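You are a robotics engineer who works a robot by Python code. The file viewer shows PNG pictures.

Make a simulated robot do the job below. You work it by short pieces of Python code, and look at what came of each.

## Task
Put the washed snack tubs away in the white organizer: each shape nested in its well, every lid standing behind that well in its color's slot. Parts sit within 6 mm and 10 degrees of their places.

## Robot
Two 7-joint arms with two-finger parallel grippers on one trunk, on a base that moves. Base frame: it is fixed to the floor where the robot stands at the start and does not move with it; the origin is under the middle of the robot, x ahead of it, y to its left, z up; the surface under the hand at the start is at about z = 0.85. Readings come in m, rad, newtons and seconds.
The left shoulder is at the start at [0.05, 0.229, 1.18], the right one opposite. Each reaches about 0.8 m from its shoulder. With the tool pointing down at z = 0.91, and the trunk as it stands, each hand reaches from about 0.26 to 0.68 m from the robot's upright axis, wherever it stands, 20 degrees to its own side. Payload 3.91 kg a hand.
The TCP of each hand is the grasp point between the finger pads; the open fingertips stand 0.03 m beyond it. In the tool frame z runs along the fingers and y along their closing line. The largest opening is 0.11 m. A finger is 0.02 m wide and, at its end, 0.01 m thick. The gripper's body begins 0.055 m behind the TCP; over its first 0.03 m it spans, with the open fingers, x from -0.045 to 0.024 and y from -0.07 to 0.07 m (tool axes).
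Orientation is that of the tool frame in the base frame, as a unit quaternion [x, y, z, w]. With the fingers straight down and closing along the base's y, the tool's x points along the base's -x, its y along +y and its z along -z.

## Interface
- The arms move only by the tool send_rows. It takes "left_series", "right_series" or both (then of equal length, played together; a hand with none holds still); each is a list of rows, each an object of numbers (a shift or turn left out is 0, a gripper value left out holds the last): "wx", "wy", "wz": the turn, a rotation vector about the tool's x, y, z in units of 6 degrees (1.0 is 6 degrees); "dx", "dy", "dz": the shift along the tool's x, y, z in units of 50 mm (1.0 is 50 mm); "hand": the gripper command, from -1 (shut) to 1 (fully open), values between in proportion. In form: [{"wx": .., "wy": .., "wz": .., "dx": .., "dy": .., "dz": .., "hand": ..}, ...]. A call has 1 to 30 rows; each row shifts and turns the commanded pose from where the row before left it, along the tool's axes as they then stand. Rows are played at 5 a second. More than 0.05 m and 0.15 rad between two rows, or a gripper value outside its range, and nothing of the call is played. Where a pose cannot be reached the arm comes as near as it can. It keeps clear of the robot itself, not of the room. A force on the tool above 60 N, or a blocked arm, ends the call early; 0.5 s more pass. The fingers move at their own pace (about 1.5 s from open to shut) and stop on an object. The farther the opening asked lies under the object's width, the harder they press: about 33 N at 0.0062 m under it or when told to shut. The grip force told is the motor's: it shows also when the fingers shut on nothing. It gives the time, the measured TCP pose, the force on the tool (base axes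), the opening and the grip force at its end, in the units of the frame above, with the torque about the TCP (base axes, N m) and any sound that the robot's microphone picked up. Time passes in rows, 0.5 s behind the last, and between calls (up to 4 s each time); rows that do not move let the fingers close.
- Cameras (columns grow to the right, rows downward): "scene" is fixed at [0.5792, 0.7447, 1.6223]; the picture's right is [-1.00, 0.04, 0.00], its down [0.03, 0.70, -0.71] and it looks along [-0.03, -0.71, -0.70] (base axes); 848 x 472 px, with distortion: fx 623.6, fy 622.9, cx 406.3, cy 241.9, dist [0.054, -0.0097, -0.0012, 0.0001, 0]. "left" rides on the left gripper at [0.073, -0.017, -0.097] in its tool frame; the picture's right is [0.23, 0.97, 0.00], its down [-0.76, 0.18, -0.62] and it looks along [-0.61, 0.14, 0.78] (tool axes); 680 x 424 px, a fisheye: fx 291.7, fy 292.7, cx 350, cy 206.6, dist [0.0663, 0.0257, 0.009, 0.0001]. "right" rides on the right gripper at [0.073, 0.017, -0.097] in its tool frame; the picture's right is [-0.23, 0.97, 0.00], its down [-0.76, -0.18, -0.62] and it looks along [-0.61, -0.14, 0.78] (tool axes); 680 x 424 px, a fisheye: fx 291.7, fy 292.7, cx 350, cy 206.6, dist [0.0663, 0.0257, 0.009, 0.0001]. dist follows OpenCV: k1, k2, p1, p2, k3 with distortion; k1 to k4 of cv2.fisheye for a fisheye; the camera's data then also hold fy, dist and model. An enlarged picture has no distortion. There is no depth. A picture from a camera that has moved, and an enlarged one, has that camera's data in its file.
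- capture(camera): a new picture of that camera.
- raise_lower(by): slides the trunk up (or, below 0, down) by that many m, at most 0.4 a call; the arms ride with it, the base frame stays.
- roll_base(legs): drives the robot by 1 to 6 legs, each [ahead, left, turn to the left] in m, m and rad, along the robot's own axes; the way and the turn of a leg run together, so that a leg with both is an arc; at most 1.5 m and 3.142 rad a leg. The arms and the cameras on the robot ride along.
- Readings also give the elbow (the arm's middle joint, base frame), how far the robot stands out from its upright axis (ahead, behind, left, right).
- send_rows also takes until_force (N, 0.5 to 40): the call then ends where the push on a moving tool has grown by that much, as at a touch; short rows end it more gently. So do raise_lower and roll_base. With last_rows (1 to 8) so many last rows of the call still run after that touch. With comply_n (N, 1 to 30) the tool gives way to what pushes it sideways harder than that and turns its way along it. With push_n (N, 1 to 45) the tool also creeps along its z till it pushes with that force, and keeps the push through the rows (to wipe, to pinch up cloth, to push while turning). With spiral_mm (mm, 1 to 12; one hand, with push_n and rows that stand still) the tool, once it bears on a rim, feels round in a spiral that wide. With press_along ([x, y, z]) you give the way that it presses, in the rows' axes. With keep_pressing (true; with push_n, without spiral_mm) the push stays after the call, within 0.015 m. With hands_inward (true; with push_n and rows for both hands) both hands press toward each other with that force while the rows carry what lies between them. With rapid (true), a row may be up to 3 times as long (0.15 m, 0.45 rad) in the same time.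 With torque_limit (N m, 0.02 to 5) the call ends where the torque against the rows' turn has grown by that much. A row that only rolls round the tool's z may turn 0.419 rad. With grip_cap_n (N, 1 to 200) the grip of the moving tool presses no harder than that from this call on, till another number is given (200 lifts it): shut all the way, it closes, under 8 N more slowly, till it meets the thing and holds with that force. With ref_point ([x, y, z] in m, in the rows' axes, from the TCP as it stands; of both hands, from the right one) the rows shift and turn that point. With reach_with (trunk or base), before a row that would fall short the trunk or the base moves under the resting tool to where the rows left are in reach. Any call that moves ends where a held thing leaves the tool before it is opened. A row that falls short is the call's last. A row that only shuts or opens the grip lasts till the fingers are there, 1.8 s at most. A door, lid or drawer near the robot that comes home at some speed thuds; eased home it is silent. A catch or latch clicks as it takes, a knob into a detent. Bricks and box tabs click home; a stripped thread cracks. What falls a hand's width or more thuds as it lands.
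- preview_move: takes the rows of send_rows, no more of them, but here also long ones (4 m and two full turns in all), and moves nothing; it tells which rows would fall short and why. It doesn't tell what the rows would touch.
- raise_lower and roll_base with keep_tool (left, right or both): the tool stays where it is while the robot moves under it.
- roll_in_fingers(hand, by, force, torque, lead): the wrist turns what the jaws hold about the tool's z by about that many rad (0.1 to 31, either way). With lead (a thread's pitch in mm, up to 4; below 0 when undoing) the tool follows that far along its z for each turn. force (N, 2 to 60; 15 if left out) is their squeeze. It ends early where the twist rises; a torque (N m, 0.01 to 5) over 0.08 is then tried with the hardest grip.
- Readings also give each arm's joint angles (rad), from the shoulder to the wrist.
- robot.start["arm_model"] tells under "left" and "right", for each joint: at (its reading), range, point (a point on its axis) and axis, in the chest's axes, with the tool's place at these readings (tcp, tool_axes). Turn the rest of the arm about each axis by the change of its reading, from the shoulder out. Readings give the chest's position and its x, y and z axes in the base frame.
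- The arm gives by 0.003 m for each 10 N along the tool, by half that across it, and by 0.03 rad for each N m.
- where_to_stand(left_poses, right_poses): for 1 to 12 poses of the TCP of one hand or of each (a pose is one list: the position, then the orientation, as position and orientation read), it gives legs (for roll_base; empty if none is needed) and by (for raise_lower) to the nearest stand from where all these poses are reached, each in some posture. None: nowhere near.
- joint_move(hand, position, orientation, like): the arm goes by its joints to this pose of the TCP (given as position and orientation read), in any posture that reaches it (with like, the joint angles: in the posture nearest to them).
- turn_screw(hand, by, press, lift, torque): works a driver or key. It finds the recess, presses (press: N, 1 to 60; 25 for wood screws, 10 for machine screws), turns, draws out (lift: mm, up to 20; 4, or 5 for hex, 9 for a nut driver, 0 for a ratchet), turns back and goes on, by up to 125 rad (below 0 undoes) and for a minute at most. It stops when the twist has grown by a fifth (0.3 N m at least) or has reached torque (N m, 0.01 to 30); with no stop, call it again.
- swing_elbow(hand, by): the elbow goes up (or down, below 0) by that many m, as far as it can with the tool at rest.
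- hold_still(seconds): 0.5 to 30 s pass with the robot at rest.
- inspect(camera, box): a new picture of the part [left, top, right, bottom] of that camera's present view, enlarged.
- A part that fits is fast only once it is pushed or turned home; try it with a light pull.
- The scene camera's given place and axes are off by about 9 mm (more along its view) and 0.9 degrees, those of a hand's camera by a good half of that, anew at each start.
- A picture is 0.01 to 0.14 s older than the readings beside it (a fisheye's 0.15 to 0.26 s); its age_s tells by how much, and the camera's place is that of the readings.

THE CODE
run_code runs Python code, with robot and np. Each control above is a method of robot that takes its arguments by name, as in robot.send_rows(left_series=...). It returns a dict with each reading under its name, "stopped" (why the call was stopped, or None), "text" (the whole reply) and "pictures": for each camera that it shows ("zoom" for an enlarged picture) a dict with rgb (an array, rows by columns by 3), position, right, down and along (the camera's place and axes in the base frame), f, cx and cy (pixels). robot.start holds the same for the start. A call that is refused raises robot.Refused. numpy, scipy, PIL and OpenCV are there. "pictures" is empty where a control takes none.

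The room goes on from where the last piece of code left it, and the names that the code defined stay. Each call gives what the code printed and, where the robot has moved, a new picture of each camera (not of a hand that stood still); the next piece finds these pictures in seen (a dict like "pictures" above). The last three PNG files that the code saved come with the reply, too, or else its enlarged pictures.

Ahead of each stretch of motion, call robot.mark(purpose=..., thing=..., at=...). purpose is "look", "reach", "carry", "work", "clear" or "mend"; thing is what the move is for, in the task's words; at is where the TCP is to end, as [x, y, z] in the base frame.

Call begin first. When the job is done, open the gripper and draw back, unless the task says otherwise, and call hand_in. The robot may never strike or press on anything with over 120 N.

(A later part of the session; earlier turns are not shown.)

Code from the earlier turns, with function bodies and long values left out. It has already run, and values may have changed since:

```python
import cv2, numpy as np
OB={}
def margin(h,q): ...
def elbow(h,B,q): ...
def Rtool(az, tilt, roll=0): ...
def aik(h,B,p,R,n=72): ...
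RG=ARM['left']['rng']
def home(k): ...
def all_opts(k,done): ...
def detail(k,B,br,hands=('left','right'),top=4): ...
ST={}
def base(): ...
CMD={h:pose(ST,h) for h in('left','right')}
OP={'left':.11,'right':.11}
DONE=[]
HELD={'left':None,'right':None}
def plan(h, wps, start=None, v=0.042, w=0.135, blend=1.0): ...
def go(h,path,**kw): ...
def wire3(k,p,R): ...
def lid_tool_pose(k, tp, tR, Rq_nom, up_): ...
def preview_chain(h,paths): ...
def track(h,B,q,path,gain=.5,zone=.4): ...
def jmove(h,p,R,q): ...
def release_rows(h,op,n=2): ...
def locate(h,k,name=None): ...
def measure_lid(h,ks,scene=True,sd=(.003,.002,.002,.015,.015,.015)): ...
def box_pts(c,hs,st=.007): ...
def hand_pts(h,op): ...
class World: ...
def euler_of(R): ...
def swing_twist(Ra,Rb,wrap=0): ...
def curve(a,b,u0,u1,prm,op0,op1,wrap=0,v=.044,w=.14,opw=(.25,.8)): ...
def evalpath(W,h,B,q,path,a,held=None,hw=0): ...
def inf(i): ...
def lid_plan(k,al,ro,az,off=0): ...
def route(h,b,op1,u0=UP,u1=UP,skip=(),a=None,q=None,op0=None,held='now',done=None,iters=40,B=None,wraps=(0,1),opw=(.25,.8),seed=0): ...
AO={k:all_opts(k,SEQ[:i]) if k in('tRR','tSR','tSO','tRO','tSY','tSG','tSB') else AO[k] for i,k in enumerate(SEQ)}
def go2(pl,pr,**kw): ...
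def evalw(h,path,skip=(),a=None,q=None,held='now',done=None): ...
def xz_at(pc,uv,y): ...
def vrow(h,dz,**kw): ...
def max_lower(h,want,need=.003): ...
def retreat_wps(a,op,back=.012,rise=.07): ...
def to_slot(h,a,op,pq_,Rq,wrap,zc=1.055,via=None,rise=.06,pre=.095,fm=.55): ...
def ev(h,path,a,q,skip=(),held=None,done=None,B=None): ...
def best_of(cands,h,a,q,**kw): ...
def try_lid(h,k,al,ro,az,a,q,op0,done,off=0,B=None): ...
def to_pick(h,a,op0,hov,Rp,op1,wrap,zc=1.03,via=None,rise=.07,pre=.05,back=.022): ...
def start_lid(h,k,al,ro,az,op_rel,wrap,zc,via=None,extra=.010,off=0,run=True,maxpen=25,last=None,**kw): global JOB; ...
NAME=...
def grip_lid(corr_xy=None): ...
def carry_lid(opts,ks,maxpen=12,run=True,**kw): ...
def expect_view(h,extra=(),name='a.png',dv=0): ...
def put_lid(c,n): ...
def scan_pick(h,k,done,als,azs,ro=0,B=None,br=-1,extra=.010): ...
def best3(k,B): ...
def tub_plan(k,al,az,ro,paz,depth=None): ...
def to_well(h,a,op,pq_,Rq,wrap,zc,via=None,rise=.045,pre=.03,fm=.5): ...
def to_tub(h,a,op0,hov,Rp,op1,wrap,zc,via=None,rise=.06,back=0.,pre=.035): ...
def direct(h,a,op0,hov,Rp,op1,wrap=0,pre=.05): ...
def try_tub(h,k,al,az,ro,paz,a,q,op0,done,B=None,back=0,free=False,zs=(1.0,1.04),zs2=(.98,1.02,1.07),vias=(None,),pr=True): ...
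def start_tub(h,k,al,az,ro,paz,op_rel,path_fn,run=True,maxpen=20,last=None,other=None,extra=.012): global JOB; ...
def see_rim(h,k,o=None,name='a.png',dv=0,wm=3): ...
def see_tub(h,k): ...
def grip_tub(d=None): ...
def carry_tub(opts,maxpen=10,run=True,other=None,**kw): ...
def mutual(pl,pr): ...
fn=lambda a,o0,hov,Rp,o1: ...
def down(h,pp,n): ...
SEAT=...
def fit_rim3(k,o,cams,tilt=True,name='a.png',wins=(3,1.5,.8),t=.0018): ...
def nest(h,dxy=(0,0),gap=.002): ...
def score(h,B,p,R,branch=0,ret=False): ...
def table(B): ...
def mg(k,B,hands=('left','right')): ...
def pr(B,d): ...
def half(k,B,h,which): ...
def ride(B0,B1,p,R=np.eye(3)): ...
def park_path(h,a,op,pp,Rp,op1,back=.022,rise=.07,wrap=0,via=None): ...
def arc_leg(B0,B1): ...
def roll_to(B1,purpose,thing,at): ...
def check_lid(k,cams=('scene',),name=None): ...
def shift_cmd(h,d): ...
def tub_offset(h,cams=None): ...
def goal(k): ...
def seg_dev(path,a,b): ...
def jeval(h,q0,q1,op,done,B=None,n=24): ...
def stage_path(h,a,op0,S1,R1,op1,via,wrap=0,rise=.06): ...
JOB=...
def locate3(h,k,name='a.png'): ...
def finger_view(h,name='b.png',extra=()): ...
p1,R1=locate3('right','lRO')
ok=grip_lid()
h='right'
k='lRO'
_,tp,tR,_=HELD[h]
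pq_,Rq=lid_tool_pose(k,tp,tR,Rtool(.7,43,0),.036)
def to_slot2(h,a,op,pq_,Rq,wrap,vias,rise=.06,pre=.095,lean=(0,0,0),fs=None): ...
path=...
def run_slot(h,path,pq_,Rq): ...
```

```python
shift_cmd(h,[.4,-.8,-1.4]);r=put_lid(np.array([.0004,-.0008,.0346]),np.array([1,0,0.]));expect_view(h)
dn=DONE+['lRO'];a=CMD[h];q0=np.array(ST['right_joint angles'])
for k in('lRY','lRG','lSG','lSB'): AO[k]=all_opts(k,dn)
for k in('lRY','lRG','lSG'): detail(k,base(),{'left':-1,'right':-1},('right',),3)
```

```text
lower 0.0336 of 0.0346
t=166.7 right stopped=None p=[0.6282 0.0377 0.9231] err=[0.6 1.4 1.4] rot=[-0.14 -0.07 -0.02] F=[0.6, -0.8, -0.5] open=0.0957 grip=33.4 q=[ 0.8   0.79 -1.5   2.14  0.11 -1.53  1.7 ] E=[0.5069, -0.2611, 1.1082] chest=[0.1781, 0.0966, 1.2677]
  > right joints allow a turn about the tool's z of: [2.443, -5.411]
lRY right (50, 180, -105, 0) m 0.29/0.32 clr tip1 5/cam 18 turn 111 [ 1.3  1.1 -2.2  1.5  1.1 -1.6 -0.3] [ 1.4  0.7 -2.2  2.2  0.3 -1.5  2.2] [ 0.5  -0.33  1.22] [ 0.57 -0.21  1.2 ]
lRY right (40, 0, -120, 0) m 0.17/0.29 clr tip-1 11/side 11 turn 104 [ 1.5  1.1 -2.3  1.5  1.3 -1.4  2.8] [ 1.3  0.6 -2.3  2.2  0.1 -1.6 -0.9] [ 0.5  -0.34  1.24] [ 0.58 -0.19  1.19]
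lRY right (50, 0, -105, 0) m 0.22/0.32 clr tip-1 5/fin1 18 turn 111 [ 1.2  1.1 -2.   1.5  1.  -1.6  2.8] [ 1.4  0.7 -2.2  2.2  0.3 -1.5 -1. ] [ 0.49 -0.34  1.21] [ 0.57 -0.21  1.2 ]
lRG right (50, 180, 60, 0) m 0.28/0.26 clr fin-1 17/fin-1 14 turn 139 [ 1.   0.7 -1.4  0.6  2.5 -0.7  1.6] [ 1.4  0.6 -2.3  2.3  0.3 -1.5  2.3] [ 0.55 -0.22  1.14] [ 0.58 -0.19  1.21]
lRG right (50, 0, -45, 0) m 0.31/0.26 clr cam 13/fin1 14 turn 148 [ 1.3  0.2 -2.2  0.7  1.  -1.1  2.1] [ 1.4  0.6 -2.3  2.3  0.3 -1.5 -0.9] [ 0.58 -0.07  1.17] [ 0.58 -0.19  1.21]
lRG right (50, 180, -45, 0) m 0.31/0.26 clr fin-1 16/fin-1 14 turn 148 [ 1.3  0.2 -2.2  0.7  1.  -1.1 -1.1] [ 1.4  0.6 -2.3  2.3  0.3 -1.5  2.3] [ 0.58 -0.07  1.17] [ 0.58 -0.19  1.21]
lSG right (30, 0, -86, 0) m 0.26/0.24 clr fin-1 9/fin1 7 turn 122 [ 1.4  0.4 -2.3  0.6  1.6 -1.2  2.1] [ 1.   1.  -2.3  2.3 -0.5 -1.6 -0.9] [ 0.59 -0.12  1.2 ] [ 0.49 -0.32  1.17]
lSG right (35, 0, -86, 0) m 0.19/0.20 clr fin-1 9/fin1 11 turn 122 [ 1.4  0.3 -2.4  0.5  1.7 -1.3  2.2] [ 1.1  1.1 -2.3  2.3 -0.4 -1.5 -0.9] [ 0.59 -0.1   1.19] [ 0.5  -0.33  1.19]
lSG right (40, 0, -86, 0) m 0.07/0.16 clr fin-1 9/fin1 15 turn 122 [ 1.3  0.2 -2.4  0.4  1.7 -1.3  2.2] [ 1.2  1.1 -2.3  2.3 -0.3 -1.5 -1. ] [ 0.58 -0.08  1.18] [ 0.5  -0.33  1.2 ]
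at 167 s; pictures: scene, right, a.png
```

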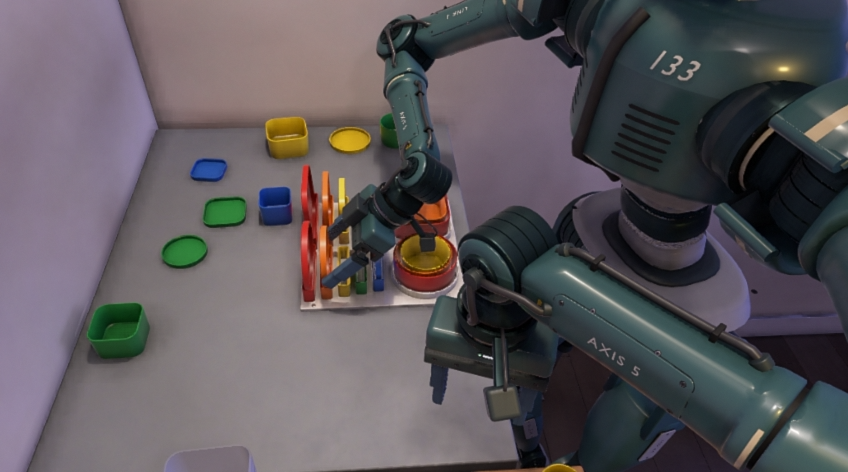

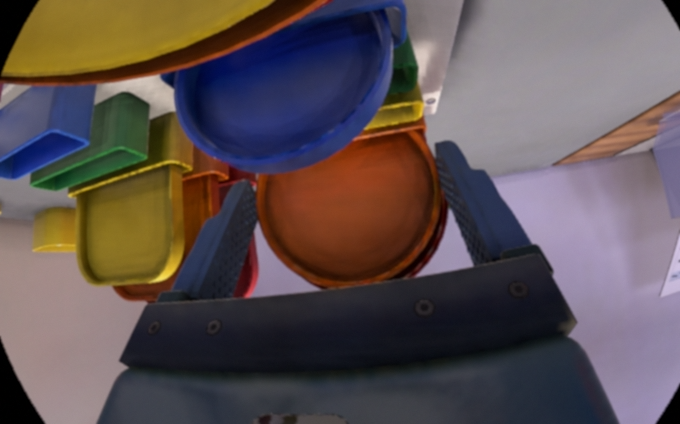

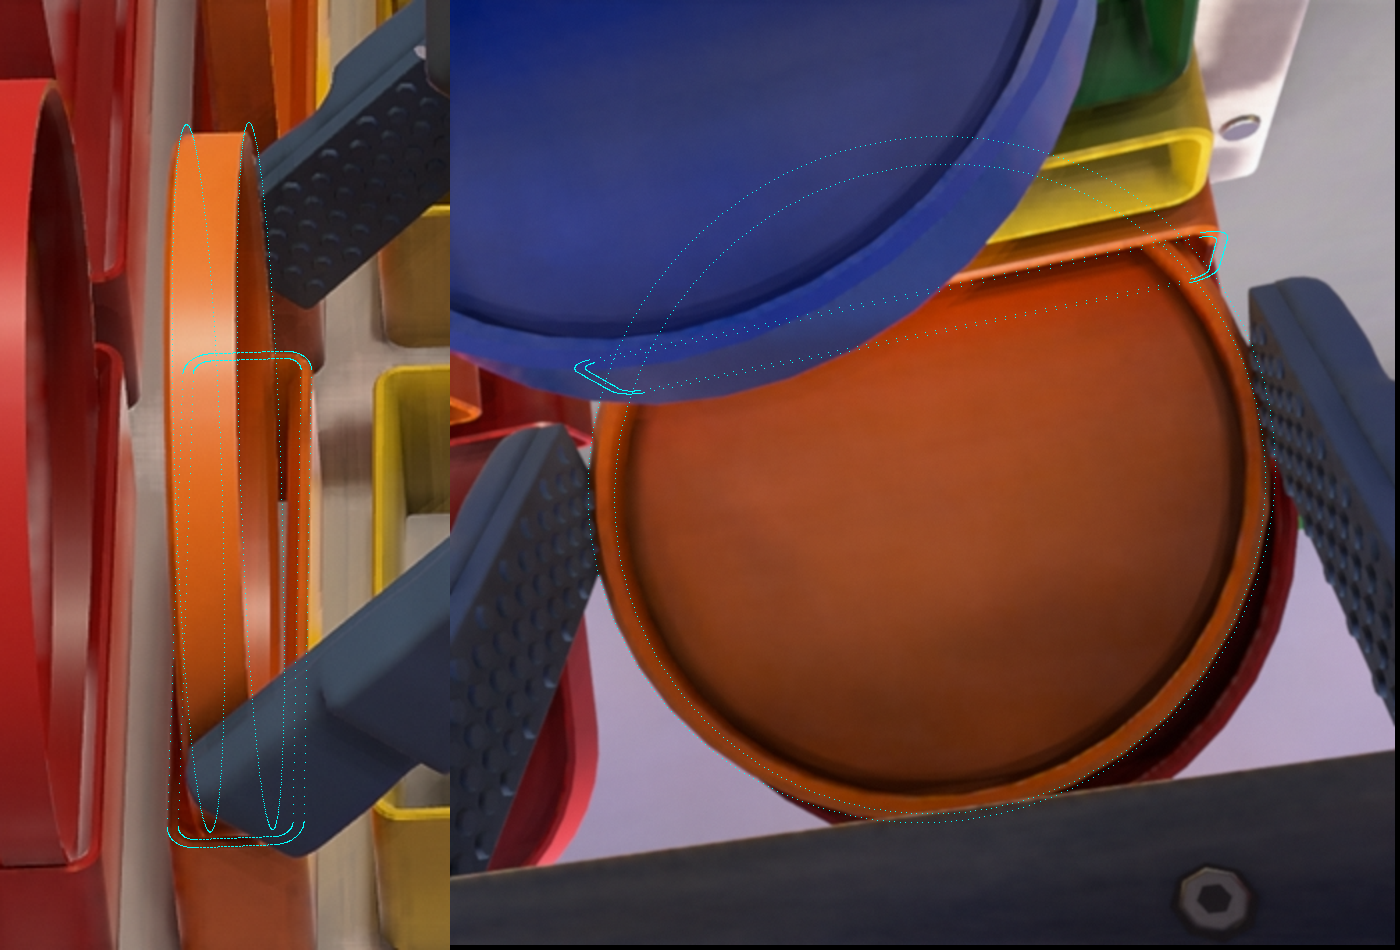

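```python
HELD['right']=None;h='right';a=CMD[h];q0=np.array(ST['right_joint angles']);print('--- at B, right')
for k,al,ro,az in(('lRG',47,180,45),('lRG',47,180,25),('lRG',47,180,-45),('lRY',47,180,-115),('lSB',47,180,-6.8),('lSB',50,0,-6.8)):
    try_lid(h,k,al,ro,az,a,q0,.106,dn)
for C in([.22,.15,np.radians(-31),1.21],[.22,.13,np.radians(-31),1.268]):
    print('--- C',np.round(C,3))
    for k in('lSG','lRG'): detail(k,C,{'left':-1,'right':-1},('left',),3)
    detail('lRY',C,{'left':-1,'right':-1},('right',),2)
    for x in AO['lSB']:
        if x['h']=='right': print('lSB',x['tag'],round(score('right',C,x['pq'],x['Rq'],-1),2),x['cp'],x['cq'])
```

```text
--- at B, right
lRG (47, 180, 45) pick clr 17 
   n=26 pen=1.0 clr=[4.0, 40.0, 270.0] mg=0.15 q4=1.02 ey=-0.319 q=[0.66, 0.64, -0.58, 1.02, 1.3, -0.75, 2.47] opt=(0, 1.06) 
   n=26 pen=8.4 clr=[18.0, 4.0, 270.0] mg=0.01 q4=0.98 ey=-0.323 q=[0.83, 0.78, -1.61, 2.32, 0.07, -1.72, 1.79] opt=(0, 1.04)
lRG (47, 180, 25) pick clr 17 
   n=32 pen=1.3 clr=[4.0, 40.0, 269.0] mg=0.15 q4=1.22 ey=-0.316 q=[1.35, 0.78, -2.05, 1.22, 0.61, -0.25, -1.92] opt=(1, 1.06) 
   n=32 pen=10.5 clr=[18.0, 4.0, 269.0] mg=0.01 q4=1.18 ey=-0.318 q=[0.74, 0.78, -1.52, 2.32, 0.04, -1.73, 1.73] opt=(1, 1.04)
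lRG (47, 180, -45) pick clr 17 
   n=25 pen=1.4 clr=[4.0, 40.0, 254.0] mg=0.18 q4=0.77 ey=-0.263 q=[1.3, 0.28, -2.0, 0.77, 0.86, -1.21, -1.17] opt=(0, 1.06) 
   n=26 pen=5.8 clr=[18.0, 4.0, 258.0] mg=0.03 q4=0.71 ey=-0.254 q=[1.06, 0.75, -1.85, 2.32, 0.17, -1.7, 1.97] opt=(0, 1.07)
lRY (47, 180, -115) pick clr 5 
   n=21 pen=407.7 clr=[-2.0, 40.0, 265.0] mg=0.16 q4=1.52 ey=-0.376 q=[1.15, 1.2, -1.8, 1.52, 1.08, -1.7, -0.37] opt=(0, 1.02) 
   n=21 pen=574.7 clr=[-6.0, 4.0, 264.0] mg=0.06 q4=1.48 ey=-0.38 q=[1.15, 0.77, -1.87, 2.28, 0.24, -1.62, 1.96] opt=(0, 1.04)
lSB (47, 180, -7) pick clr 17 
   n=30 pen=124.1 clr=[4.0, 40.0, 268.0] mg=0.03 q4=1.21 ey=-0.364 q=[0.5, 0.17, 0.66, 1.21, 0.08, -0.92, 2.79] opt=(1, 1.06) 
   n=30 pen=1336.0 clr=[-6.0, 4.0, 395.0] mg=0.0 q4=1.17 ey=-0.38 q=[0.4, 1.28, -1.37, 2.5, -0.15, -1.4, 1.76] opt=(1, 1.04)
lSB (50, 0, -7) pick clr 13 
   n=17 pen=198.3 clr=[4.0, 40.0, 269.0] mg=0.17 q4=1.23 ey=-0.369 q=[0.85, 1.09, -1.33, 1.23, 0.4, -0.49, 1.3] opt=(0, 1.02) 
   n=29 pen=2197.2 clr=[-24.0, 4.0, 394.0] mg=0.0 q4=1.19 ey=-0.399 q=[-0.51, -0.35, 0.23, 2.51, -0.07, -1.23, 2.97] opt=(0, 1.04)
--- C [ 0.22   0.15  -0.541  1.21 ]
lSG left (50, 0, -86, 0) m 0.45/0.32 clr fin-1 9/fin1 22 turn 122 [ 0.9  0.3 -0.8  0.8  1.4 -0.8 -0.9] [ 1.5 -0.1 -2.   1.7  1.  -1.7 -0.8] [0.63 0.25 1.04] [0.62 0.13 1.18]
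lSG left (50, 180, -86, 0) m 0.45/0.32 clr fin1 9/cam 18 turn 122 [ 0.9  0.3 -0.8  0.8  1.4 -0.8  2.2] [ 1.5 -0.1 -2.   1.7  1.  -1.7  2.4] [0.63 0.25 1.04] [0.62 0.13 1.18]
lSG left (45, 0, -86, 0) m 0.42/0.28 clr fin-1 9/fin1 19 turn 122 [ 0.9  0.2 -0.7  0.8  1.2 -1.  -0.9] [ 1.5 -0.1 -2.   1.6  0.9 -1.7 -0.7] [0.62 0.23 1.04] [0.61 0.12 1.18]
lRG left (50, 0, -75, 0) m 0.65/0.35 clr cam 13/fin1 14 turn 129 [ 1.   0.6 -1.1  1.   1.6 -0.6 -0.7] [ 1.6  0.1 -2.2  2.1  1.  -1.7 -0.5] [0.65 0.34 1.06] [0.66 0.18 1.22]
lRG left (50, 0, -60, 0) m 0.84/0.35 clr cam 13/fin1 14 turn 138 [ 1.1  0.6 -1.4  1.2  1.2 -0.4  0.1] [ 1.6  0.1 -2.2  2.1  1.  -1.7 -0.5] [0.66 0.35 1.09] [0.66 0.18 1.22]
lRG left (50, 0, -90, 0) m 0.33/0.35 clr cam 13/fin1 14 turn 120 [ 0.9  0.4 -0.6  0.7  1.5 -1.1 -1.2] [ 1.6  0.1 -2.2  2.1  1.  -1.7 -0.5] [0.64 0.28 1.05] [0.66 0.18 1.22]
lRY right (45, 0, -105, 0) m 0.48/0.48 clr tip-1 4/fin1 19 turn 111 [ 1.4  0.1 -2.1  0.9  1.1 -1.5  2.3] [ 1.4  0.1 -2.   2.   0.4 -1.2 -1.4] [ 0.39 -0.25  1.15] [ 0.4  -0.24  1.16]
lRY right (50, 0, -105, 0) m 0.43/0.57 clr tip-1 5/fin1 18 turn 111 [ 1.4  0.1 -2.1  0.9  1.1 -1.5  2.3] [ 1.1  0.2 -1.7  1.9  0.4 -1.3 -1.8] [ 0.4  -0.24  1.15] [ 0.37 -0.24  1.07]
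--- C [ 0.22   0.13  -0.541  1.268]
lSG left (50, 0, -86, 0) m 0.29/0.36 clr fin-1 9/fin1 22 turn 122 [ 0.8  0.1 -0.5  0.6  1.3 -0.9 -1.2] [ 1.4 -0.  -2.   1.6  0.8 -1.6 -0.7] [0.6  0.21 1.07] [0.62 0.12 1.19]
lSG left (50, 180, -86, 0) m 0.29/0.36 clr fin1 9/cam 18 turn 122 [ 0.8  0.1 -0.5  0.6  1.3 -0.9  2. ] [ 1.4 -0.  -2.   1.6  0.8 -1.6  2.4] [0.6  0.21 1.07] [0.62 0.12 1.19]
lSG left (45, 0, -86, 0) m 0.27/0.30 clr fin-1 9/fin1 19 turn 122 [ 0.9  0.1 -0.5  0.6  1.1 -0.9 -1.1] [ 1.4 -0.1 -2.1  1.6  0.8 -1.7 -0.7] [0.61 0.2  1.08] [0.61 0.11 1.2 ]
lRG left (50, 0, -75, 0) m 0.50/0.30 clr cam 13/fin1 14 turn 129 [ 0.8  0.5 -0.7  0.9  1.5 -0.7 -1. ] [ 1.4  0.2 -2.2  2.1  0.7 -1.7 -0.5] [0.62 0.3  1.07] [0.66 0.19 1.21]
lRG left (50, 180, -75, 0) m 0.50/0.30 clr fin-1 17/fin-1 14 turn 129 [ 0.8  0.5 -0.7  0.9  1.5 -0.7  2.2] [ 1.4  0.2 -2.2  2.1  0.7 -1.7  2.7] [0.62 0.3  1.07] [0.66 0.19 1.21]
lRG left (50, 0, -60, 0) m 0.72/0.30 clr cam 13/fin1 14 turn 138 [ 0.8  0.6 -1.   1.1  1.1 -0.5 -0.3] [ 1.4  0.2 -2.2  2.1  0.7 -1.7 -0.5] [0.63 0.33 1.08] [0.66 0.19 1.21]
lRY right (45, 0, -105, 0) m 0.40/0.39 clr tip-1 4/fin1 19 turn 111 [ 1.3  0.  -2.1  0.8  1.1 -1.4  2.3] [ 1.3 -0.  -2.1  1.8  0.3 -1.2 -1.4] [ 0.4  -0.24  1.18] [ 0.41 -0.23  1.18]
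lRY right (45, 0, -15, 0) m 0.45/0.39 clr rail 7/fin1 19 turn 169 [ 0.5  0.6 -0.7  1.5  0.5 -0.8  0.3] [ 1.3 -0.  -2.1  1.8  0.3 -1.2 -1.4] [ 0.17 -0.3   1.04] [ 0.41 -0.23  1.18]
at 167 s; pictures: none, as the robot has not moved
```

```python
def place_gap(h,k,al,ro,az,off,done,need=.003):
    pp,Rp,tp,tR,pq_,Rq=lid_plan(k,al,ro,az,off);W=World(h,[k],done);w=OB[k]['w'];dz=.036
    while min(W.clr(pq_-[0,0,dz],Rq,w)[0],W.clr(pq_-[0,0,dz],Rq,w+.008)[0])<need: dz-=.001
    return round(W.clr(pp,Rp,w+.01)[0]*1000),round((.036-dz)*1000)
for al in(45,50,55,60):
    print(al,[(ro,off,place_gap('right','lSB',al,ro,-6.8,off,dn)) for ro in(0,180) for off in(0,-.008,-.014)])
print('lSG')
for al in(45,50):
    print(al,[(ro,off,place_gap('left','lSG',al,ro,-86,off,dn+['lSB'])) for ro in(0,180) for off in(0,-.008,-.014)])
print(OB['lSB'])
```

```text
.3139, 388.9313],
       [989.4653, 386.2952],
       [990.6147, 383.6636],
       [991.7621, 381.0365],
       [992.9076, 378.4139],
       [994.0511, 375.7959],
       [994.7345, 372.9821],
       [995.589 , 370.6816],
       [996.1498, 368.3587],
       [996.9068, 366.0535],
       [996.8529, 363.6751],
       [996.4784, 361.3368],
       [995.7881, 359.0649],
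       [994.7931, 356.8836],
       [993.509 , 354.8121],
       [991.9536, 352.8647],
       [989.8095, 351.4219],
       [987.8018, 349.7789],
       [985.5732, 348.275 ],
       [982.9124, 347.3606],
       [980.3208, 346.1637],
       [977.5525, 345.1152],
       [974.492 , 344.7016],
       [971.4475, 343.9685],
       [968.2754, 343.3926],
       [964.994 , 342.9767],
       [961.6225, 342.7226],
       [957.4084, 342.5093],
       [953.1947, 342.296 ],
       [948.9812, 342.0827],
       [944.7681, 341.8694],
       [940.5552, 341.6561],
       [936.3426, 341.4428],
       [932.1304, 341.2296],
       [927.9184, 341.0163],
       [923.7067, 340.8031],
       [919.4953, 340.5899],
       [915.2842, 340.3767],
       [911.0734, 340.1635],
       [906.8629, 339.9504],
       [902.6527, 339.7372],
       [898.4428, 339.5241],
       [894.2332, 339.311 ],
       [890.0239, 339.0979],
       [885.8148, 338.8848],
       [881.6061, 338.6717],
       [877.3977, 338.4586],
       [873.9582, 338.3677],
       [870.4639, 338.4397],
       [866.9352, 338.6742],
       [863.3928, 339.0696],
       [860.0339, 340.6079],
       [856.6794, 341.7963],
       [853.1533, 342.1587],
       [849.806 , 343.1533],
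       [846.5478, 344.2866],
       [843.201 , 345.0924],
       [840.1571, 346.4925],
       [837.5031, 348.4471],
       [834.7929, 350.0601],
       [831.9711, 351.3653],
       [829.6131, 353.1831],
       [827.4658, 355.0808],
       [825.5427, 357.048 ],
       [823.8563, 359.0735],
       [822.8414, 361.4115],
       [821.2372, 363.2538],
       [819.9511, 365.8562],
       [818.6628, 368.4631],
       [817.3723, 371.0745],
       [816.0796, 373.6903],
       [814.7847, 376.3107],
       [813.4876, 378.9355],
       [812.1882, 381.5648],
       [810.8866, 384.1986],
       [809.5828, 386.837 ],
       [808.2767, 389.4799],
       [806.9684, 392.1273],
       [805.6578, 394.7793],
       [804.345 , 397.4359],
       [803.0299, 400.0971],
       [801.7125, 402.7628],
       [800.3928, 405.4332],
       [799.0709, 408.1082],
       [797.7466, 410.7879],
       [796.4201, 413.4721]]), array([[ 0.8965,  0.443 ],
       [ 0.9392,  0.3435],
       [ 0.973 ,  0.231 ],
       [ 0.9943,  0.107 ],
       [ 0.9997, -0.0252],
       [ 0.987 , -0.1609],
       [ 0.9557, -0.2943],
       [ 0.9077, -0.4197],
       [ 0.8463, -0.5327],
       [ 0.7758, -0.631 ],
       [ 0.7004, -0.7138],
       [ 0.6234, -0.7819],
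       [ 0.5473, -0.837 ],
       [ 0.4736, -0.8807],
       [ 0.4033, -0.9151],
       [ 0.3365, -0.9417],
       [ 0.2733, -0.9619],
       [ 0.2136, -0.9769],
       [ 0.1569, -0.9876],
       [ 0.103 , -0.9947],
       [ 0.0515, -0.9987],
       [ 0.0515, -0.9987],
       [ 0.0515, -0.9987],
       [ 0.0515, -0.9987],
       [ 0.0515, -0.9987],
       [ 0.0515, -0.9987],
       [ 0.0515, -0.9987],
       [ 0.0515, -0.9987],
       [ 0.0515, -0.9987],
       [ 0.0515, -0.9987],
       [ 0.0515, -0.9987],
       [ 0.0515, -0.9987],
       [ 0.0515, -0.9987],
       [ 0.0515, -0.9987],
       [ 0.0515, -0.9987],
       [ 0.0515, -0.9987],
       [ 0.0515, -0.9987],
       [ 0.0515, -0.9987],
       [ 0.0515, -0.9987],
       [ 0.0515, -0.9987],
       [ 0.0515, -0.9987],
       [ 0.0019, -1.    ],
       [-0.0461, -0.9989],
       [-0.093 , -0.9957],
       [-0.139 , -0.9903],
       [-0.1843, -0.9829],
       [-0.2294, -0.9733],
       [-0.2744, -0.9616],
       [-0.3197, -0.9475],
       [-0.3654, -0.9309],
       [-0.4118, -0.9113],
       [-0.4591, -0.8884],
       [-0.5076, -0.8616],
       [-0.5573, -0.8303],
       [-0.6082, -0.7938],
       [-0.6603, -0.751 ],
       [-0.7134, -0.7008],
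       [-0.7668, -0.6419],
       [-0.8195, -0.573 ],
       [-0.8701, -0.4928],
       [-0.9164, -0.4003],
       [-0.9164, -0.4003],
       [-0.9164, -0.4003],
       [-0.9164, -0.4003],
       [-0.9164, -0.4003],
       [-0.9164, -0.4003],
       [-0.9164, -0.4003],
       [-0.9164, -0.4003],
       [-0.9164, -0.4003],
       [-0.9164, -0.4003],
       [-0.9164, -0.4003],
       [-0.9164, -0.4003],
       [-0.9164, -0.4003],
       [-0.9164, -0.4003],
       [-0.9164, -0.4003],
       [-0.9164, -0.4003],
       [-0.9164, -0.4003],
       [-0.9164, -0.4003],
       [-0.9164, -0.4003],
       [-0.9164, -0.4003],
       [-0.9164, -0.4003],
       [-0.9561, -0.2931],
       [-0.9848, -0.1736],
       [-0.999 , -0.0444],
       [-0.9959,  0.0904],
       [-0.9743,  0.2252],
       [-0.9351,  0.3543],
       [-0.8812,  0.4728],
       [-0.8164,  0.5775],
       [-0.745 ,  0.6671],
       [-0.6706,  0.7418],
       [-0.5961,  0.8029],
       [-0.5232,  0.8522],
       [-0.4531,  0.8915],
       [-0.3863,  0.9224],
       [-0.3229,  0.9464],
       [-0.2629,  0.9648],
       [-0.206 ,  0.9786],
       [-0.1519,  0.9884],
       [-0.1002,  0.995 ],
       [-0.0506,  0.9987],
       [-0.0506,  0.9987],
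       [-0.0506,  0.9987],
       [-0.0506,  0.9987],
       [-0.0506,  0.9987],
       [-0.0506,  0.9987],
       [-0.0506,  0.9987],
       [-0.0506,  0.9987],
       [-0.0506,  0.9987],
       [-0.0506,  0.9987],
       [-0.0506,  0.9987],
       [-0.0506,  0.9987],
       [-0.0506,  0.9987],
       [-0.0506,  0.9987],
       [-0.0506,  0.9987],
       [-0.0506,  0.9987],
       [-0.0506,  0.9987],
       [-0.0506,  0.9987],
       [-0.0506,  0.9987],
       [-0.0506,  0.9987],
       [-0.0506,  0.9987],
       [-0.0027,  1.    ],
       [ 0.0436,  0.999 ],
       [ 0.0887,  0.9961],
       [ 0.1329,  0.9911],
       [ 0.1766,  0.9843],
       [ 0.2199,  0.9755],
       [ 0.2631,  0.9648],
       [ 0.3066,  0.9518],
       [ 0.3505,  0.9365],
       [ 0.3952,  0.9186],
       [ 0.4408,  0.8976],
       [ 0.4876,  0.8731],
       [ 0.5357,  0.8444],
       [ 0.5852,  0.8109],
       [ 0.6362,  0.7715],
       [ 0.6885,  0.7252],
       [ 0.7417,  0.6707],
       [ 0.7951,  0.6065],
       [ 0.8474,  0.531 ],
       [ 0.8965,  0.443 ],
       [ 0.8965,  0.443 ],
       [ 0.8965,  0.443 ],
       [ 0.8965,  0.443 ],
       [ 0.8965,  0.443 ],
       [ 0.8965,  0.443 ],
       [ 0.8965,  0.443 ],
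       [ 0.8965,  0.443 ],
       [ 0.8965,  0.443 ],
       [ 0.8965,  0.443 ],
       [ 0.8965,  0.443 ],
       [ 0.8965,  0.443 ],
       [ 0.8965,  0.443 ],
       [ 0.8965,  0.443 ],
       [ 0.8965,  0.443 ],
       [ 0.8965,  0.443 ],
       [ 0.8965,  0.443 ],
       [ 0.8965,  0.443 ],
       [ 0.8965,  0.443 ],
       [ 0.8965,  0.443 ]]), array([ True,  True,  True,  True,  True,  True,  True,  True,  True,  True,  True,  True,  True,  True,  True,  True,  True,  True,  True,  True,  True,
        True,  True,  True,  True,  True,  True,  True,  True,  True,  True,  True,  True,  True,  True,  True,  True,  True,  True,  True,  True,  True,
        True,  True,  True,  True,  True,  True,  True,  True,  True,  True,  True,  True,  True,  True,  True,  True,  True,  True,  True,  True,  True,
        True,  True,  True,  True,  True,  True,  True,  True,  True,  True,  True,  True,  True,  True,  True,  True,  True,  True,  True,  True,  True,
        True,  True,  True,  True,  True,  True,  True,  True,  True,  True,  True,  True,  True,  True,  True,  True,  True,  True,  True,  True,  True,
        True,  True,  True,  True,  True,  True,  True,  True,  True,  True,  True,  True,  True,  True,  True,  True,  True,  True,  True,  True,  True,
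        True,  True,  True,  True,  True,  True,  True,  True,  True,  True,  True,  True,  True,  True,  True,  True,  True,  True,  True,  True,  True,
        True,  True,  True,  True,  True,  True,  True,  True,  True,  True,  True,  True,  True]))], 'z': 0.8497}
at 167 s; pictures: none, as the robot has not moved
```

```python
for al in(45,50,55,60):
    print(al,[(ro,off,place_gap('right','lSB',al,ro,-6.8,off,dn)) for ro in(0,180) for off in(0,-.008,-.014)])
print('lSG')
for al in(45,50):
    print(al,[(ro,off,place_gap('left','lSG',al,ro,-86,off,dn+['lSB'])) for ro in(0,180) for off in(0,-.008,-.014)])
print({k:OB['lSB'][k] for k in('w','r','h')},OB['lSG']['r'])
```

```text
45 [(0, 0, (18, 19)), (0, -0.008, (18, 11)), (0, -0.014, (18, 5)), (180, 0, (18, 19)), (180, -0.008, (18, 11)), (180, -0.014, (18, 5))]
50 [(0, 0, (13, 16)), (0, -0.008, (13, 8)), (0, -0.014, (13, 2)), (180, 0, (16, 16)), (180, -0.008, (16, 8)), (180, -0.014, (16, 2))]
55 [(0, 0, (-1, 14)), (0, -0.008, (-1, 6)), (0, -0.014, (-1, 0)), (180, 0, (15, 14)), (180, -0.008, (11, 6)), (180, -0.014, (9, 0))]
60 [(0, 0, (-14, 10)), (0, -0.008, (-14, 2)), (0, -0.014, (-14, 0)), (180, 0, (12, 10)), (180, -0.008, (7, 2)), (180, -0.014, (4, 0))]
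lSG
45 [(0, 0, (9, 7)), (0, -0.008, (9, 0)), (0, -0.014, (9, 0)), (180, 0, (9, 7)), (180, -0.008, (9, 0)), (180, -0.014, (9, 0))]
50 [(0, 0, (9, 4)), (0, -0.008, (9, 0)), (0, -0.014, (9, 0)), (180, 0, (9, 4)), (180, -0.008, (9, 0)), (180, -0.014, (9, 0))]
{'w': np.float64(0.06222977121077606), 'r': np.float64(0.01697594661723648), 'h': 0.0086} 0.019942452673533298
at 167 s; pictures: none, as the robot has not moved
```

```python
h='right';k='lSB';pp,Rp,tp,tR,pq_,Rq=lid_plan(k,48,0,np.degrees(OB[k]['yaw']),-.009);hov=pp+[0,0,.022];print(pp)
def to_pick2(h,a,op0,hov,Rp,op1,wrap,vias,rise=.07,pre=(0,0,.04),back=.022,fs=None,f0=.03):
    f=swing_twist(a[1],Rp,wrap);p1_=a[0]+[-back,0,rise];p2_=hov+np.array(pre);P=[p1_]+[np.array(v) for v in vias]+[p2_]
    s=np.cumsum([np.linalg.norm(x-y) for x,y in zip(P,P[1:])]);s=s/s[-1] if fs is None else list(fs)+[1]
    sv=OP[h];OP[h]=op0
    path=plan(h,[(a[0]+[-back*.7,0,.018],a[1],.6,op0),(p1_,f(f0),.9,op0)]+[(p,f(t),1,op0+(op1-op0)*min(1,t*1.4)) for p,t in zip(P[1:],s)]+[(hov,Rp,.7,op1)],start=a);OP[h]=sv;return path
for vias,pre in(([(.66,.03,1.04),(.84,-.03,1.03),(.89,-.15,.97)],(.005,.02,.02)),([(.66,.03,1.04),(.82,-.02,1.03),(.88,-.15,.96)],(0,.01,.015)),([(.66,.02,1.04),(.8,-.05,1.03)],(0,0,.03))):
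    path=to_pick2(h,a,.106,hov,Rp,.074,0,vias,pre=pre);pen,i=ev(h,path,a,q0,done=dn);print(inf(i))
    tr=track(h,base(),q0,path);print('   ',[round(elbow(h,base(),t[0])[1],3) for t in tr],elbow(h,base(),tr[-1][0]).round(3))
Q,E=aik(h,base(),hov,Rp,72);ok=(Q[:,5]<0)&(np.minimum(Q-RG[:,0],RG[:,1]-Q).min(1)>.1);print(np.c_[Q[ok][:,2],E[ok]].round(3)[::2])
```

```text
[ 0.8663 -0.2582  0.8782]
n=18 pen=1.1 clr=[4.0, 40.0, 266.0] mg=0.19 q4=1.27 ey=-0.336 q=[0.82, 1.11, -1.29, 1.27, 0.47, -0.52, 1.22]
    [np.float64(-0.263), np.float64(-0.264), np.float64(-0.264), np.float64(-0.265), np.float64(-0.27), np.float64(-0.277), np.float64(-0.282), np.float64(-0.283), np.float64(-0.279), np.float64(-0.279), np.float64(-0.287), np.float64(-0.297), np.float64(-0.304), np.float64(-0.313), np.float64(-0.325), np.float64(-0.333), np.float64(-0.336), np.float64(-0.336)] [ 0.477 -0.336  1.166]
n=18 pen=0.2 clr=[4.0, 40.0, 266.0] mg=0.19 q4=1.27 ey=-0.337 q=[0.83, 1.11, -1.3, 1.27, 0.47, -0.52, 1.23]
    [np.float64(-0.263), np.float64(-0.264), np.float64(-0.264), np.float64(-0.265), np.float64(-0.269), np.float64(-0.276), np.float64(-0.281), np.float64(-0.281), np.float64(-0.279), np.float64(-0.283), np.float64(-0.293), np.float64(-0.302), np.float64(-0.308), np.float64(-0.316), np.float64(-0.327), np.float64(-0.335), np.float64(-0.337), np.float64(-0.336)] [ 0.477 -0.336  1.167]
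n=17 pen=106.3 clr=[4.0, 40.0, 267.0] mg=0.18 q4=1.27 ey=-0.347 q=[0.84, 1.11, -1.31, 1.27, 0.47, -0.52, 1.23]
    [np.float64(-0.263), np.float64(-0.264), np.float64(-0.264), np.float64(-0.269), np.float64(-0.279), np.float64(-0.29), np.float64(-0.299), np.float64(-0.304), np.float64(-0.308), np.float64(-0.319), np.float64(-0.331), np.float64(-0.34), np.float64(-0.345), np.float64(-0.347), np.float64(-0.343), np.float64(-0.338), np.float64(-0.336)] [ 0.478 -0.336  1.168]
[[ 0.233  0.427 -0.217  1.011]
 [ 0.362  0.431 -0.19   1.003]
 [ 0.491  0.437 -0.162  1.   ]
 [ 0.621  0.446 -0.135  1.001]
 [ 0.753  0.457 -0.109  1.006]
 [ 0.89   0.47  -0.085  1.016]
 [ 1.032  0.483 -0.064  1.03 ]
 [ 1.178  0.498 -0.046  1.047]
 [ 1.329  0.513 -0.033  1.067]
 [ 1.482  0.529 -0.023  1.089]
 [ 1.636  0.543 -0.019  1.113]
 [ 1.79   0.557 -0.019  1.138]
 [ 1.94   0.569 -0.024  1.164]
 [ 2.087  0.58  -0.034  1.188]
 [ 2.23   0.589 -0.048  1.212]
 [ 2.367  0.595 -0.066  1.233]
 [-2.38   0.527 -0.308  1.243]
 [-2.1    0.512 -0.322  1.223]
 [-1.773  0.497 -0.331  1.2  ]
 [-1.422  0.482 -0.335  1.176]
 [-1.089  0.469 -0.335  1.151]
 [-0.801  0.456 -0.33   1.126]
 [-0.562  0.445 -0.32   1.101]
 [-0.362  0.437 -0.306  1.078]
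 [-0.191  0.431 -0.288  1.056]
 [-0.039  0.427 -0.267  1.038]
 [ 0.101  0.425 -0.243  1.022]]
at 167 s; pictures: none, as the robot has not moved
```

```python
DONE.append('lRO');JOB=dict(h=h,k=k,al=48,ro=0,az=np.degrees(OB[k]['yaw']),pp=pp,Rp=Rp,op=.074,off=-.009)
def run_pick(h,k,path,pp,last=None,maxpen=5):
    if len(path)<30: path=path+[path[-1]]
    i=evalw(h,path)
    if i['pen']>maxpen or not preview_chain(h,[path,[(pp,path[-1][1],path[-1][2])]]): return False
    if last: robot.mark(purpose='clear',thing=NAME[last],at=[float(x) for x in path[4][0]])
    robot.mark(purpose='reach',thing=NAME[k],at=[float(x) for x in pp]);r=go(h,path);return not r['stopped']
path=release_rows(h,.106)+to_pick2(h,a,.106,hov,Rp,.074,0,[(.66,.03,1.04),(.82,-.02,1.03),(.88,-.15,.96)],pre=(0,.01,.015))
if run_pick(h,k,path,pp,'lRO'):
    p1,R1=locate3(h,k);finger_view(h,extra=wire3(k,*home(k)))
```

```text
n=20 pen=0.3 clr=[4.0, 40.0, 266.0] mg=0.19 q4=1.27 ey=-0.337 q=[0.83, 1.11, -1.3, 1.27, 0.47, -0.52, 1.23]
   hand [4, 4, 8, 20, 33, 39, 40, 40, 40, 40, 40, 37, 26, 27, 30, 34, 33, 19, 15, 15]
preview: every row is in reach 
t=171.4 right stopped=None p=[ 0.8664 -0.2577  0.9008] err=[0.1 0.5 0.6] rot=[0.01 0.16 0.04] F=[0.2, 0.0, -0.3] open=0.0738 grip=0.0 q=[ 0.82  1.1  -1.28  1.26  0.48 -0.52  1.21] E=[0.4782, -0.3369, 1.165] chest=[0.1782, 0.0978, 1.2685]
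  > right joints allow a turn about the tool's z of: [5.061, -5.236]
lSB fit d [ 0.1  0.  -0.7] rot [ 0.1 -0.2  0.1] n [116] med 0.06
at 171 s; pictures: scene, right, a.png, b.png
```

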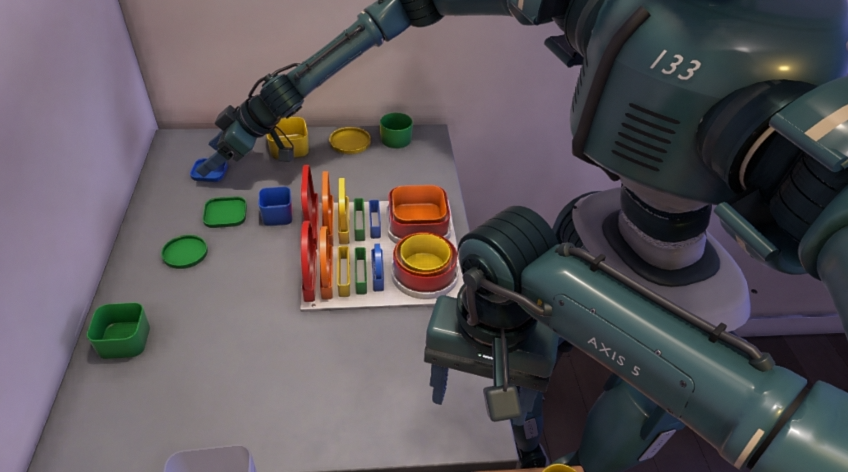

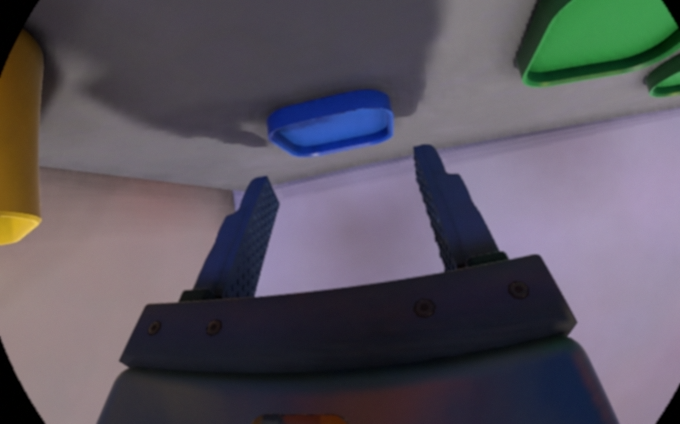

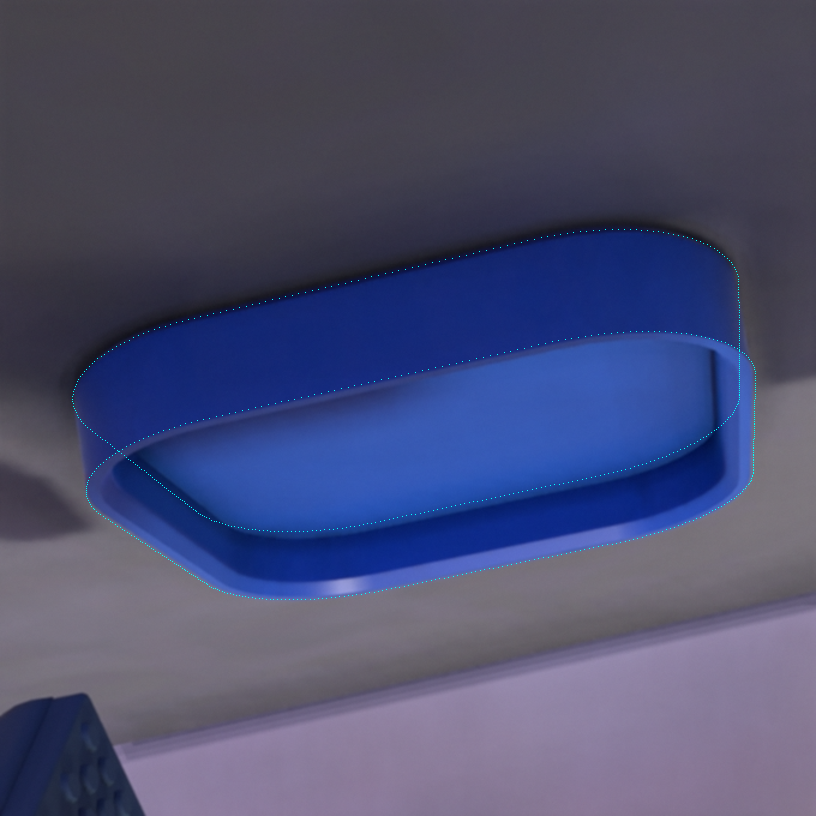

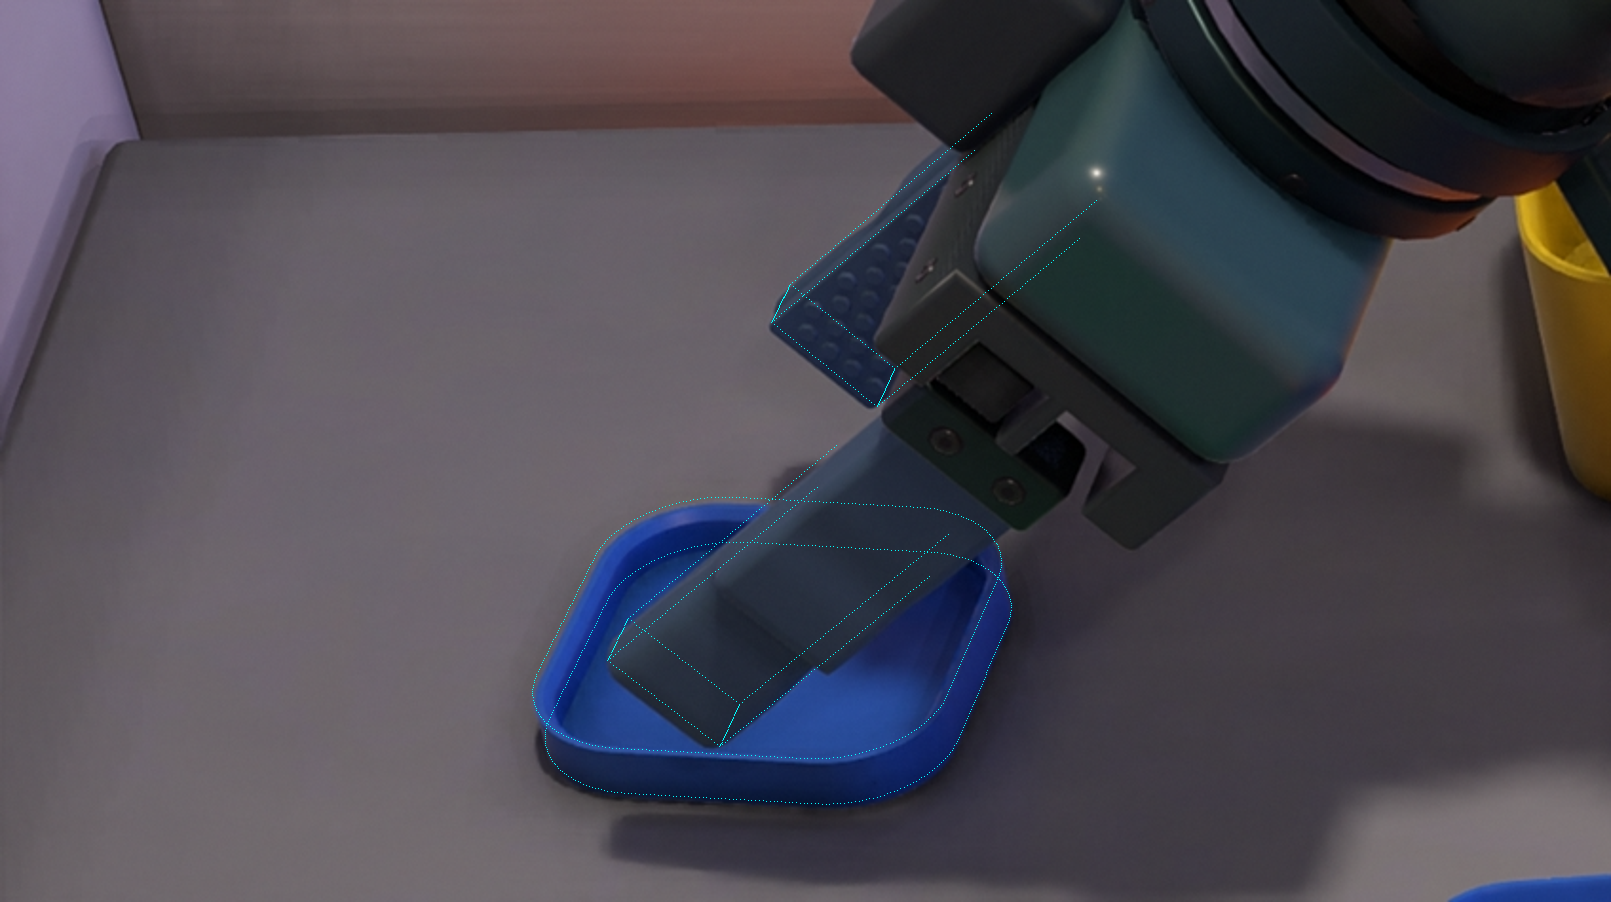

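```python
JOB['seen']=(p1,R1);shift_cmd(h,[0,0,.4]);ok=grip_lid();print(ok)
ORD=['lSG','lRG','tSY','tRG','lRY','tSG','tSB','tRB'];dn=DONE+['lSB']
for i,k in enumerate(ORD): AO[k]=all_opts(k,dn+ORD[:i])
_,tp,tR,_=HELD[h];pqS,RqS=lid_tool_pose('lSB',tp,tR,Rtool(.7,42,180),.02)
resC=[]
for bx in(.20,.21,.222):
  for by in(.09,.11,.13,.15):
    for hd in(-26,-30,-34):
      for z in(1.2,1.235,1.268):
        B=[bx,by,np.radians(hd),z];d={k:mg(k,B) for k in ORD};d['qSB']=(score('right',B,pqS,RqS,-1),'r');resC.append((B,d))
for z in(1.2,1.235,1.268):
    for B,d in sorted([x for x in resC if x[0][3]==z],key=lambda x:-min(v[0] for v in x[1].values()))[:4]: pr(B,d)
```

```text
t=172.8 right stopped=None p=[ 0.8671 -0.258   0.8789] err=[0.8 0.1 0.7] rot=[0.01 0.16 0.04] F=[-0.1, 0.1, 0.1] open=0.0738 grip=0.0 q=[ 0.79  1.06 -1.27  1.19  0.44 -0.48  1.23] E=[0.4825, -0.33, 1.1535] chest=[0.1782, 0.0978, 1.2685]
  > right joints allow a turn about the tool's z of: [5.061, -5.236]
t=173.6 right stopped=None p=[ 0.8671 -0.258   0.8789] err=[0.8 0.1 0.7] rot=[0.01 0.16 0.04] F=[-0.2, 0.7, -0.3] open=0.0606 grip=33.0 q=[ 0.79  1.06 -1.27  1.19  0.44 -0.48  1.23] E=[0.4825, -0.33, 1.1535] chest=[0.1782, 0.0978, 1.2685]
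  > right joints allow a turn about the tool's z of: [5.061, -5.236]
lSB fit d [-2.1  0.5 -0.6] rot [ 0.1 -0.4  0. ] n [68] med 0.03
in tool frame [ 6.6  0.3 36.2] axis [-0.738 -0.002 -0.674] xaxis [-0.674  0.     0.738]
world diff [-2.1  0.5 -0.6]
True
[0.21, 0.15, -30.0, 1.2] lSG  33l lRG  38l tSY  31r tRG  34r lRY  48r tSG  57l tSB  43l tRB  35r qSB  30r
[0.2, 0.13, -30.0, 1.2] lSG  37l lRG  33l tSY  28r tRG  29r lRY  45r tSG  40l tSB  34l tRB  34r qSB  31r
[0.21, 0.13, -30.0, 1.2] lSG  35l lRG  32l tSY  41r tRG  28r lRY  47r tSG  49l tSB  41l tRB  29r qSB  29r
[0.222, 0.15, -30.0, 1.2] lSG  31l lRG  36l tSY  42r tRG  33r lRY  47r tSG  55l tSB  33l tRB  37r qSB  26r
[0.222, 0.15, -30.0, 1.235] lSG  31l lRG  35l tSY  33r tRG  40r lRY  47r tSG  59l tSB  41l tRB  37r qSB  32r
[0.2, 0.11, -30.0, 1.235] lSG  34l lRG  33l tSY  32r tRG  28r lRY  46r tSG  43l tSB  43l tRB  26r qSB  35r
[0.21, 0.13, -30.0, 1.235] lSG  32l lRG  33l tSY  32r tRG  24r lRY  47r tSG  53l tSB  34l tRB  30r qSB  36r
[0.21, 0.11, -30.0, 1.235] lSG  38l lRG  29l tSY  42r tRG  27r lRY  47r tSG  41l tSB  49l tRB  24r qSB  33r
[0.2, 0.09, -30.0, 1.268] lSG  27l lRG  28l tSY  30r tRG  33r lRY  40r tSG  46l tSB  48l tRB  28l qSB  38r
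[0.222, 0.13, -30.0, 1.268] lSG  26l lRG  29l tSY  33r tRG  28r lRY  48r tSG  56l tSB  33l tRB  33l qSB  39r
[0.21, 0.11, -30.0, 1.268] lSG  26l lRG  29l tSY  27r tRG  37r lRY  47r tSG  42l tSB  41l tRB  31l qSB  42r
[0.21, 0.09, -30.0, 1.268] lSG  36l lRG  21l tSY  40r tRG  31r lRY  40r tSG  44l tSB  54l tRB  26l qSB  37r
at 174 s; pictures: scene, right, a.png
```

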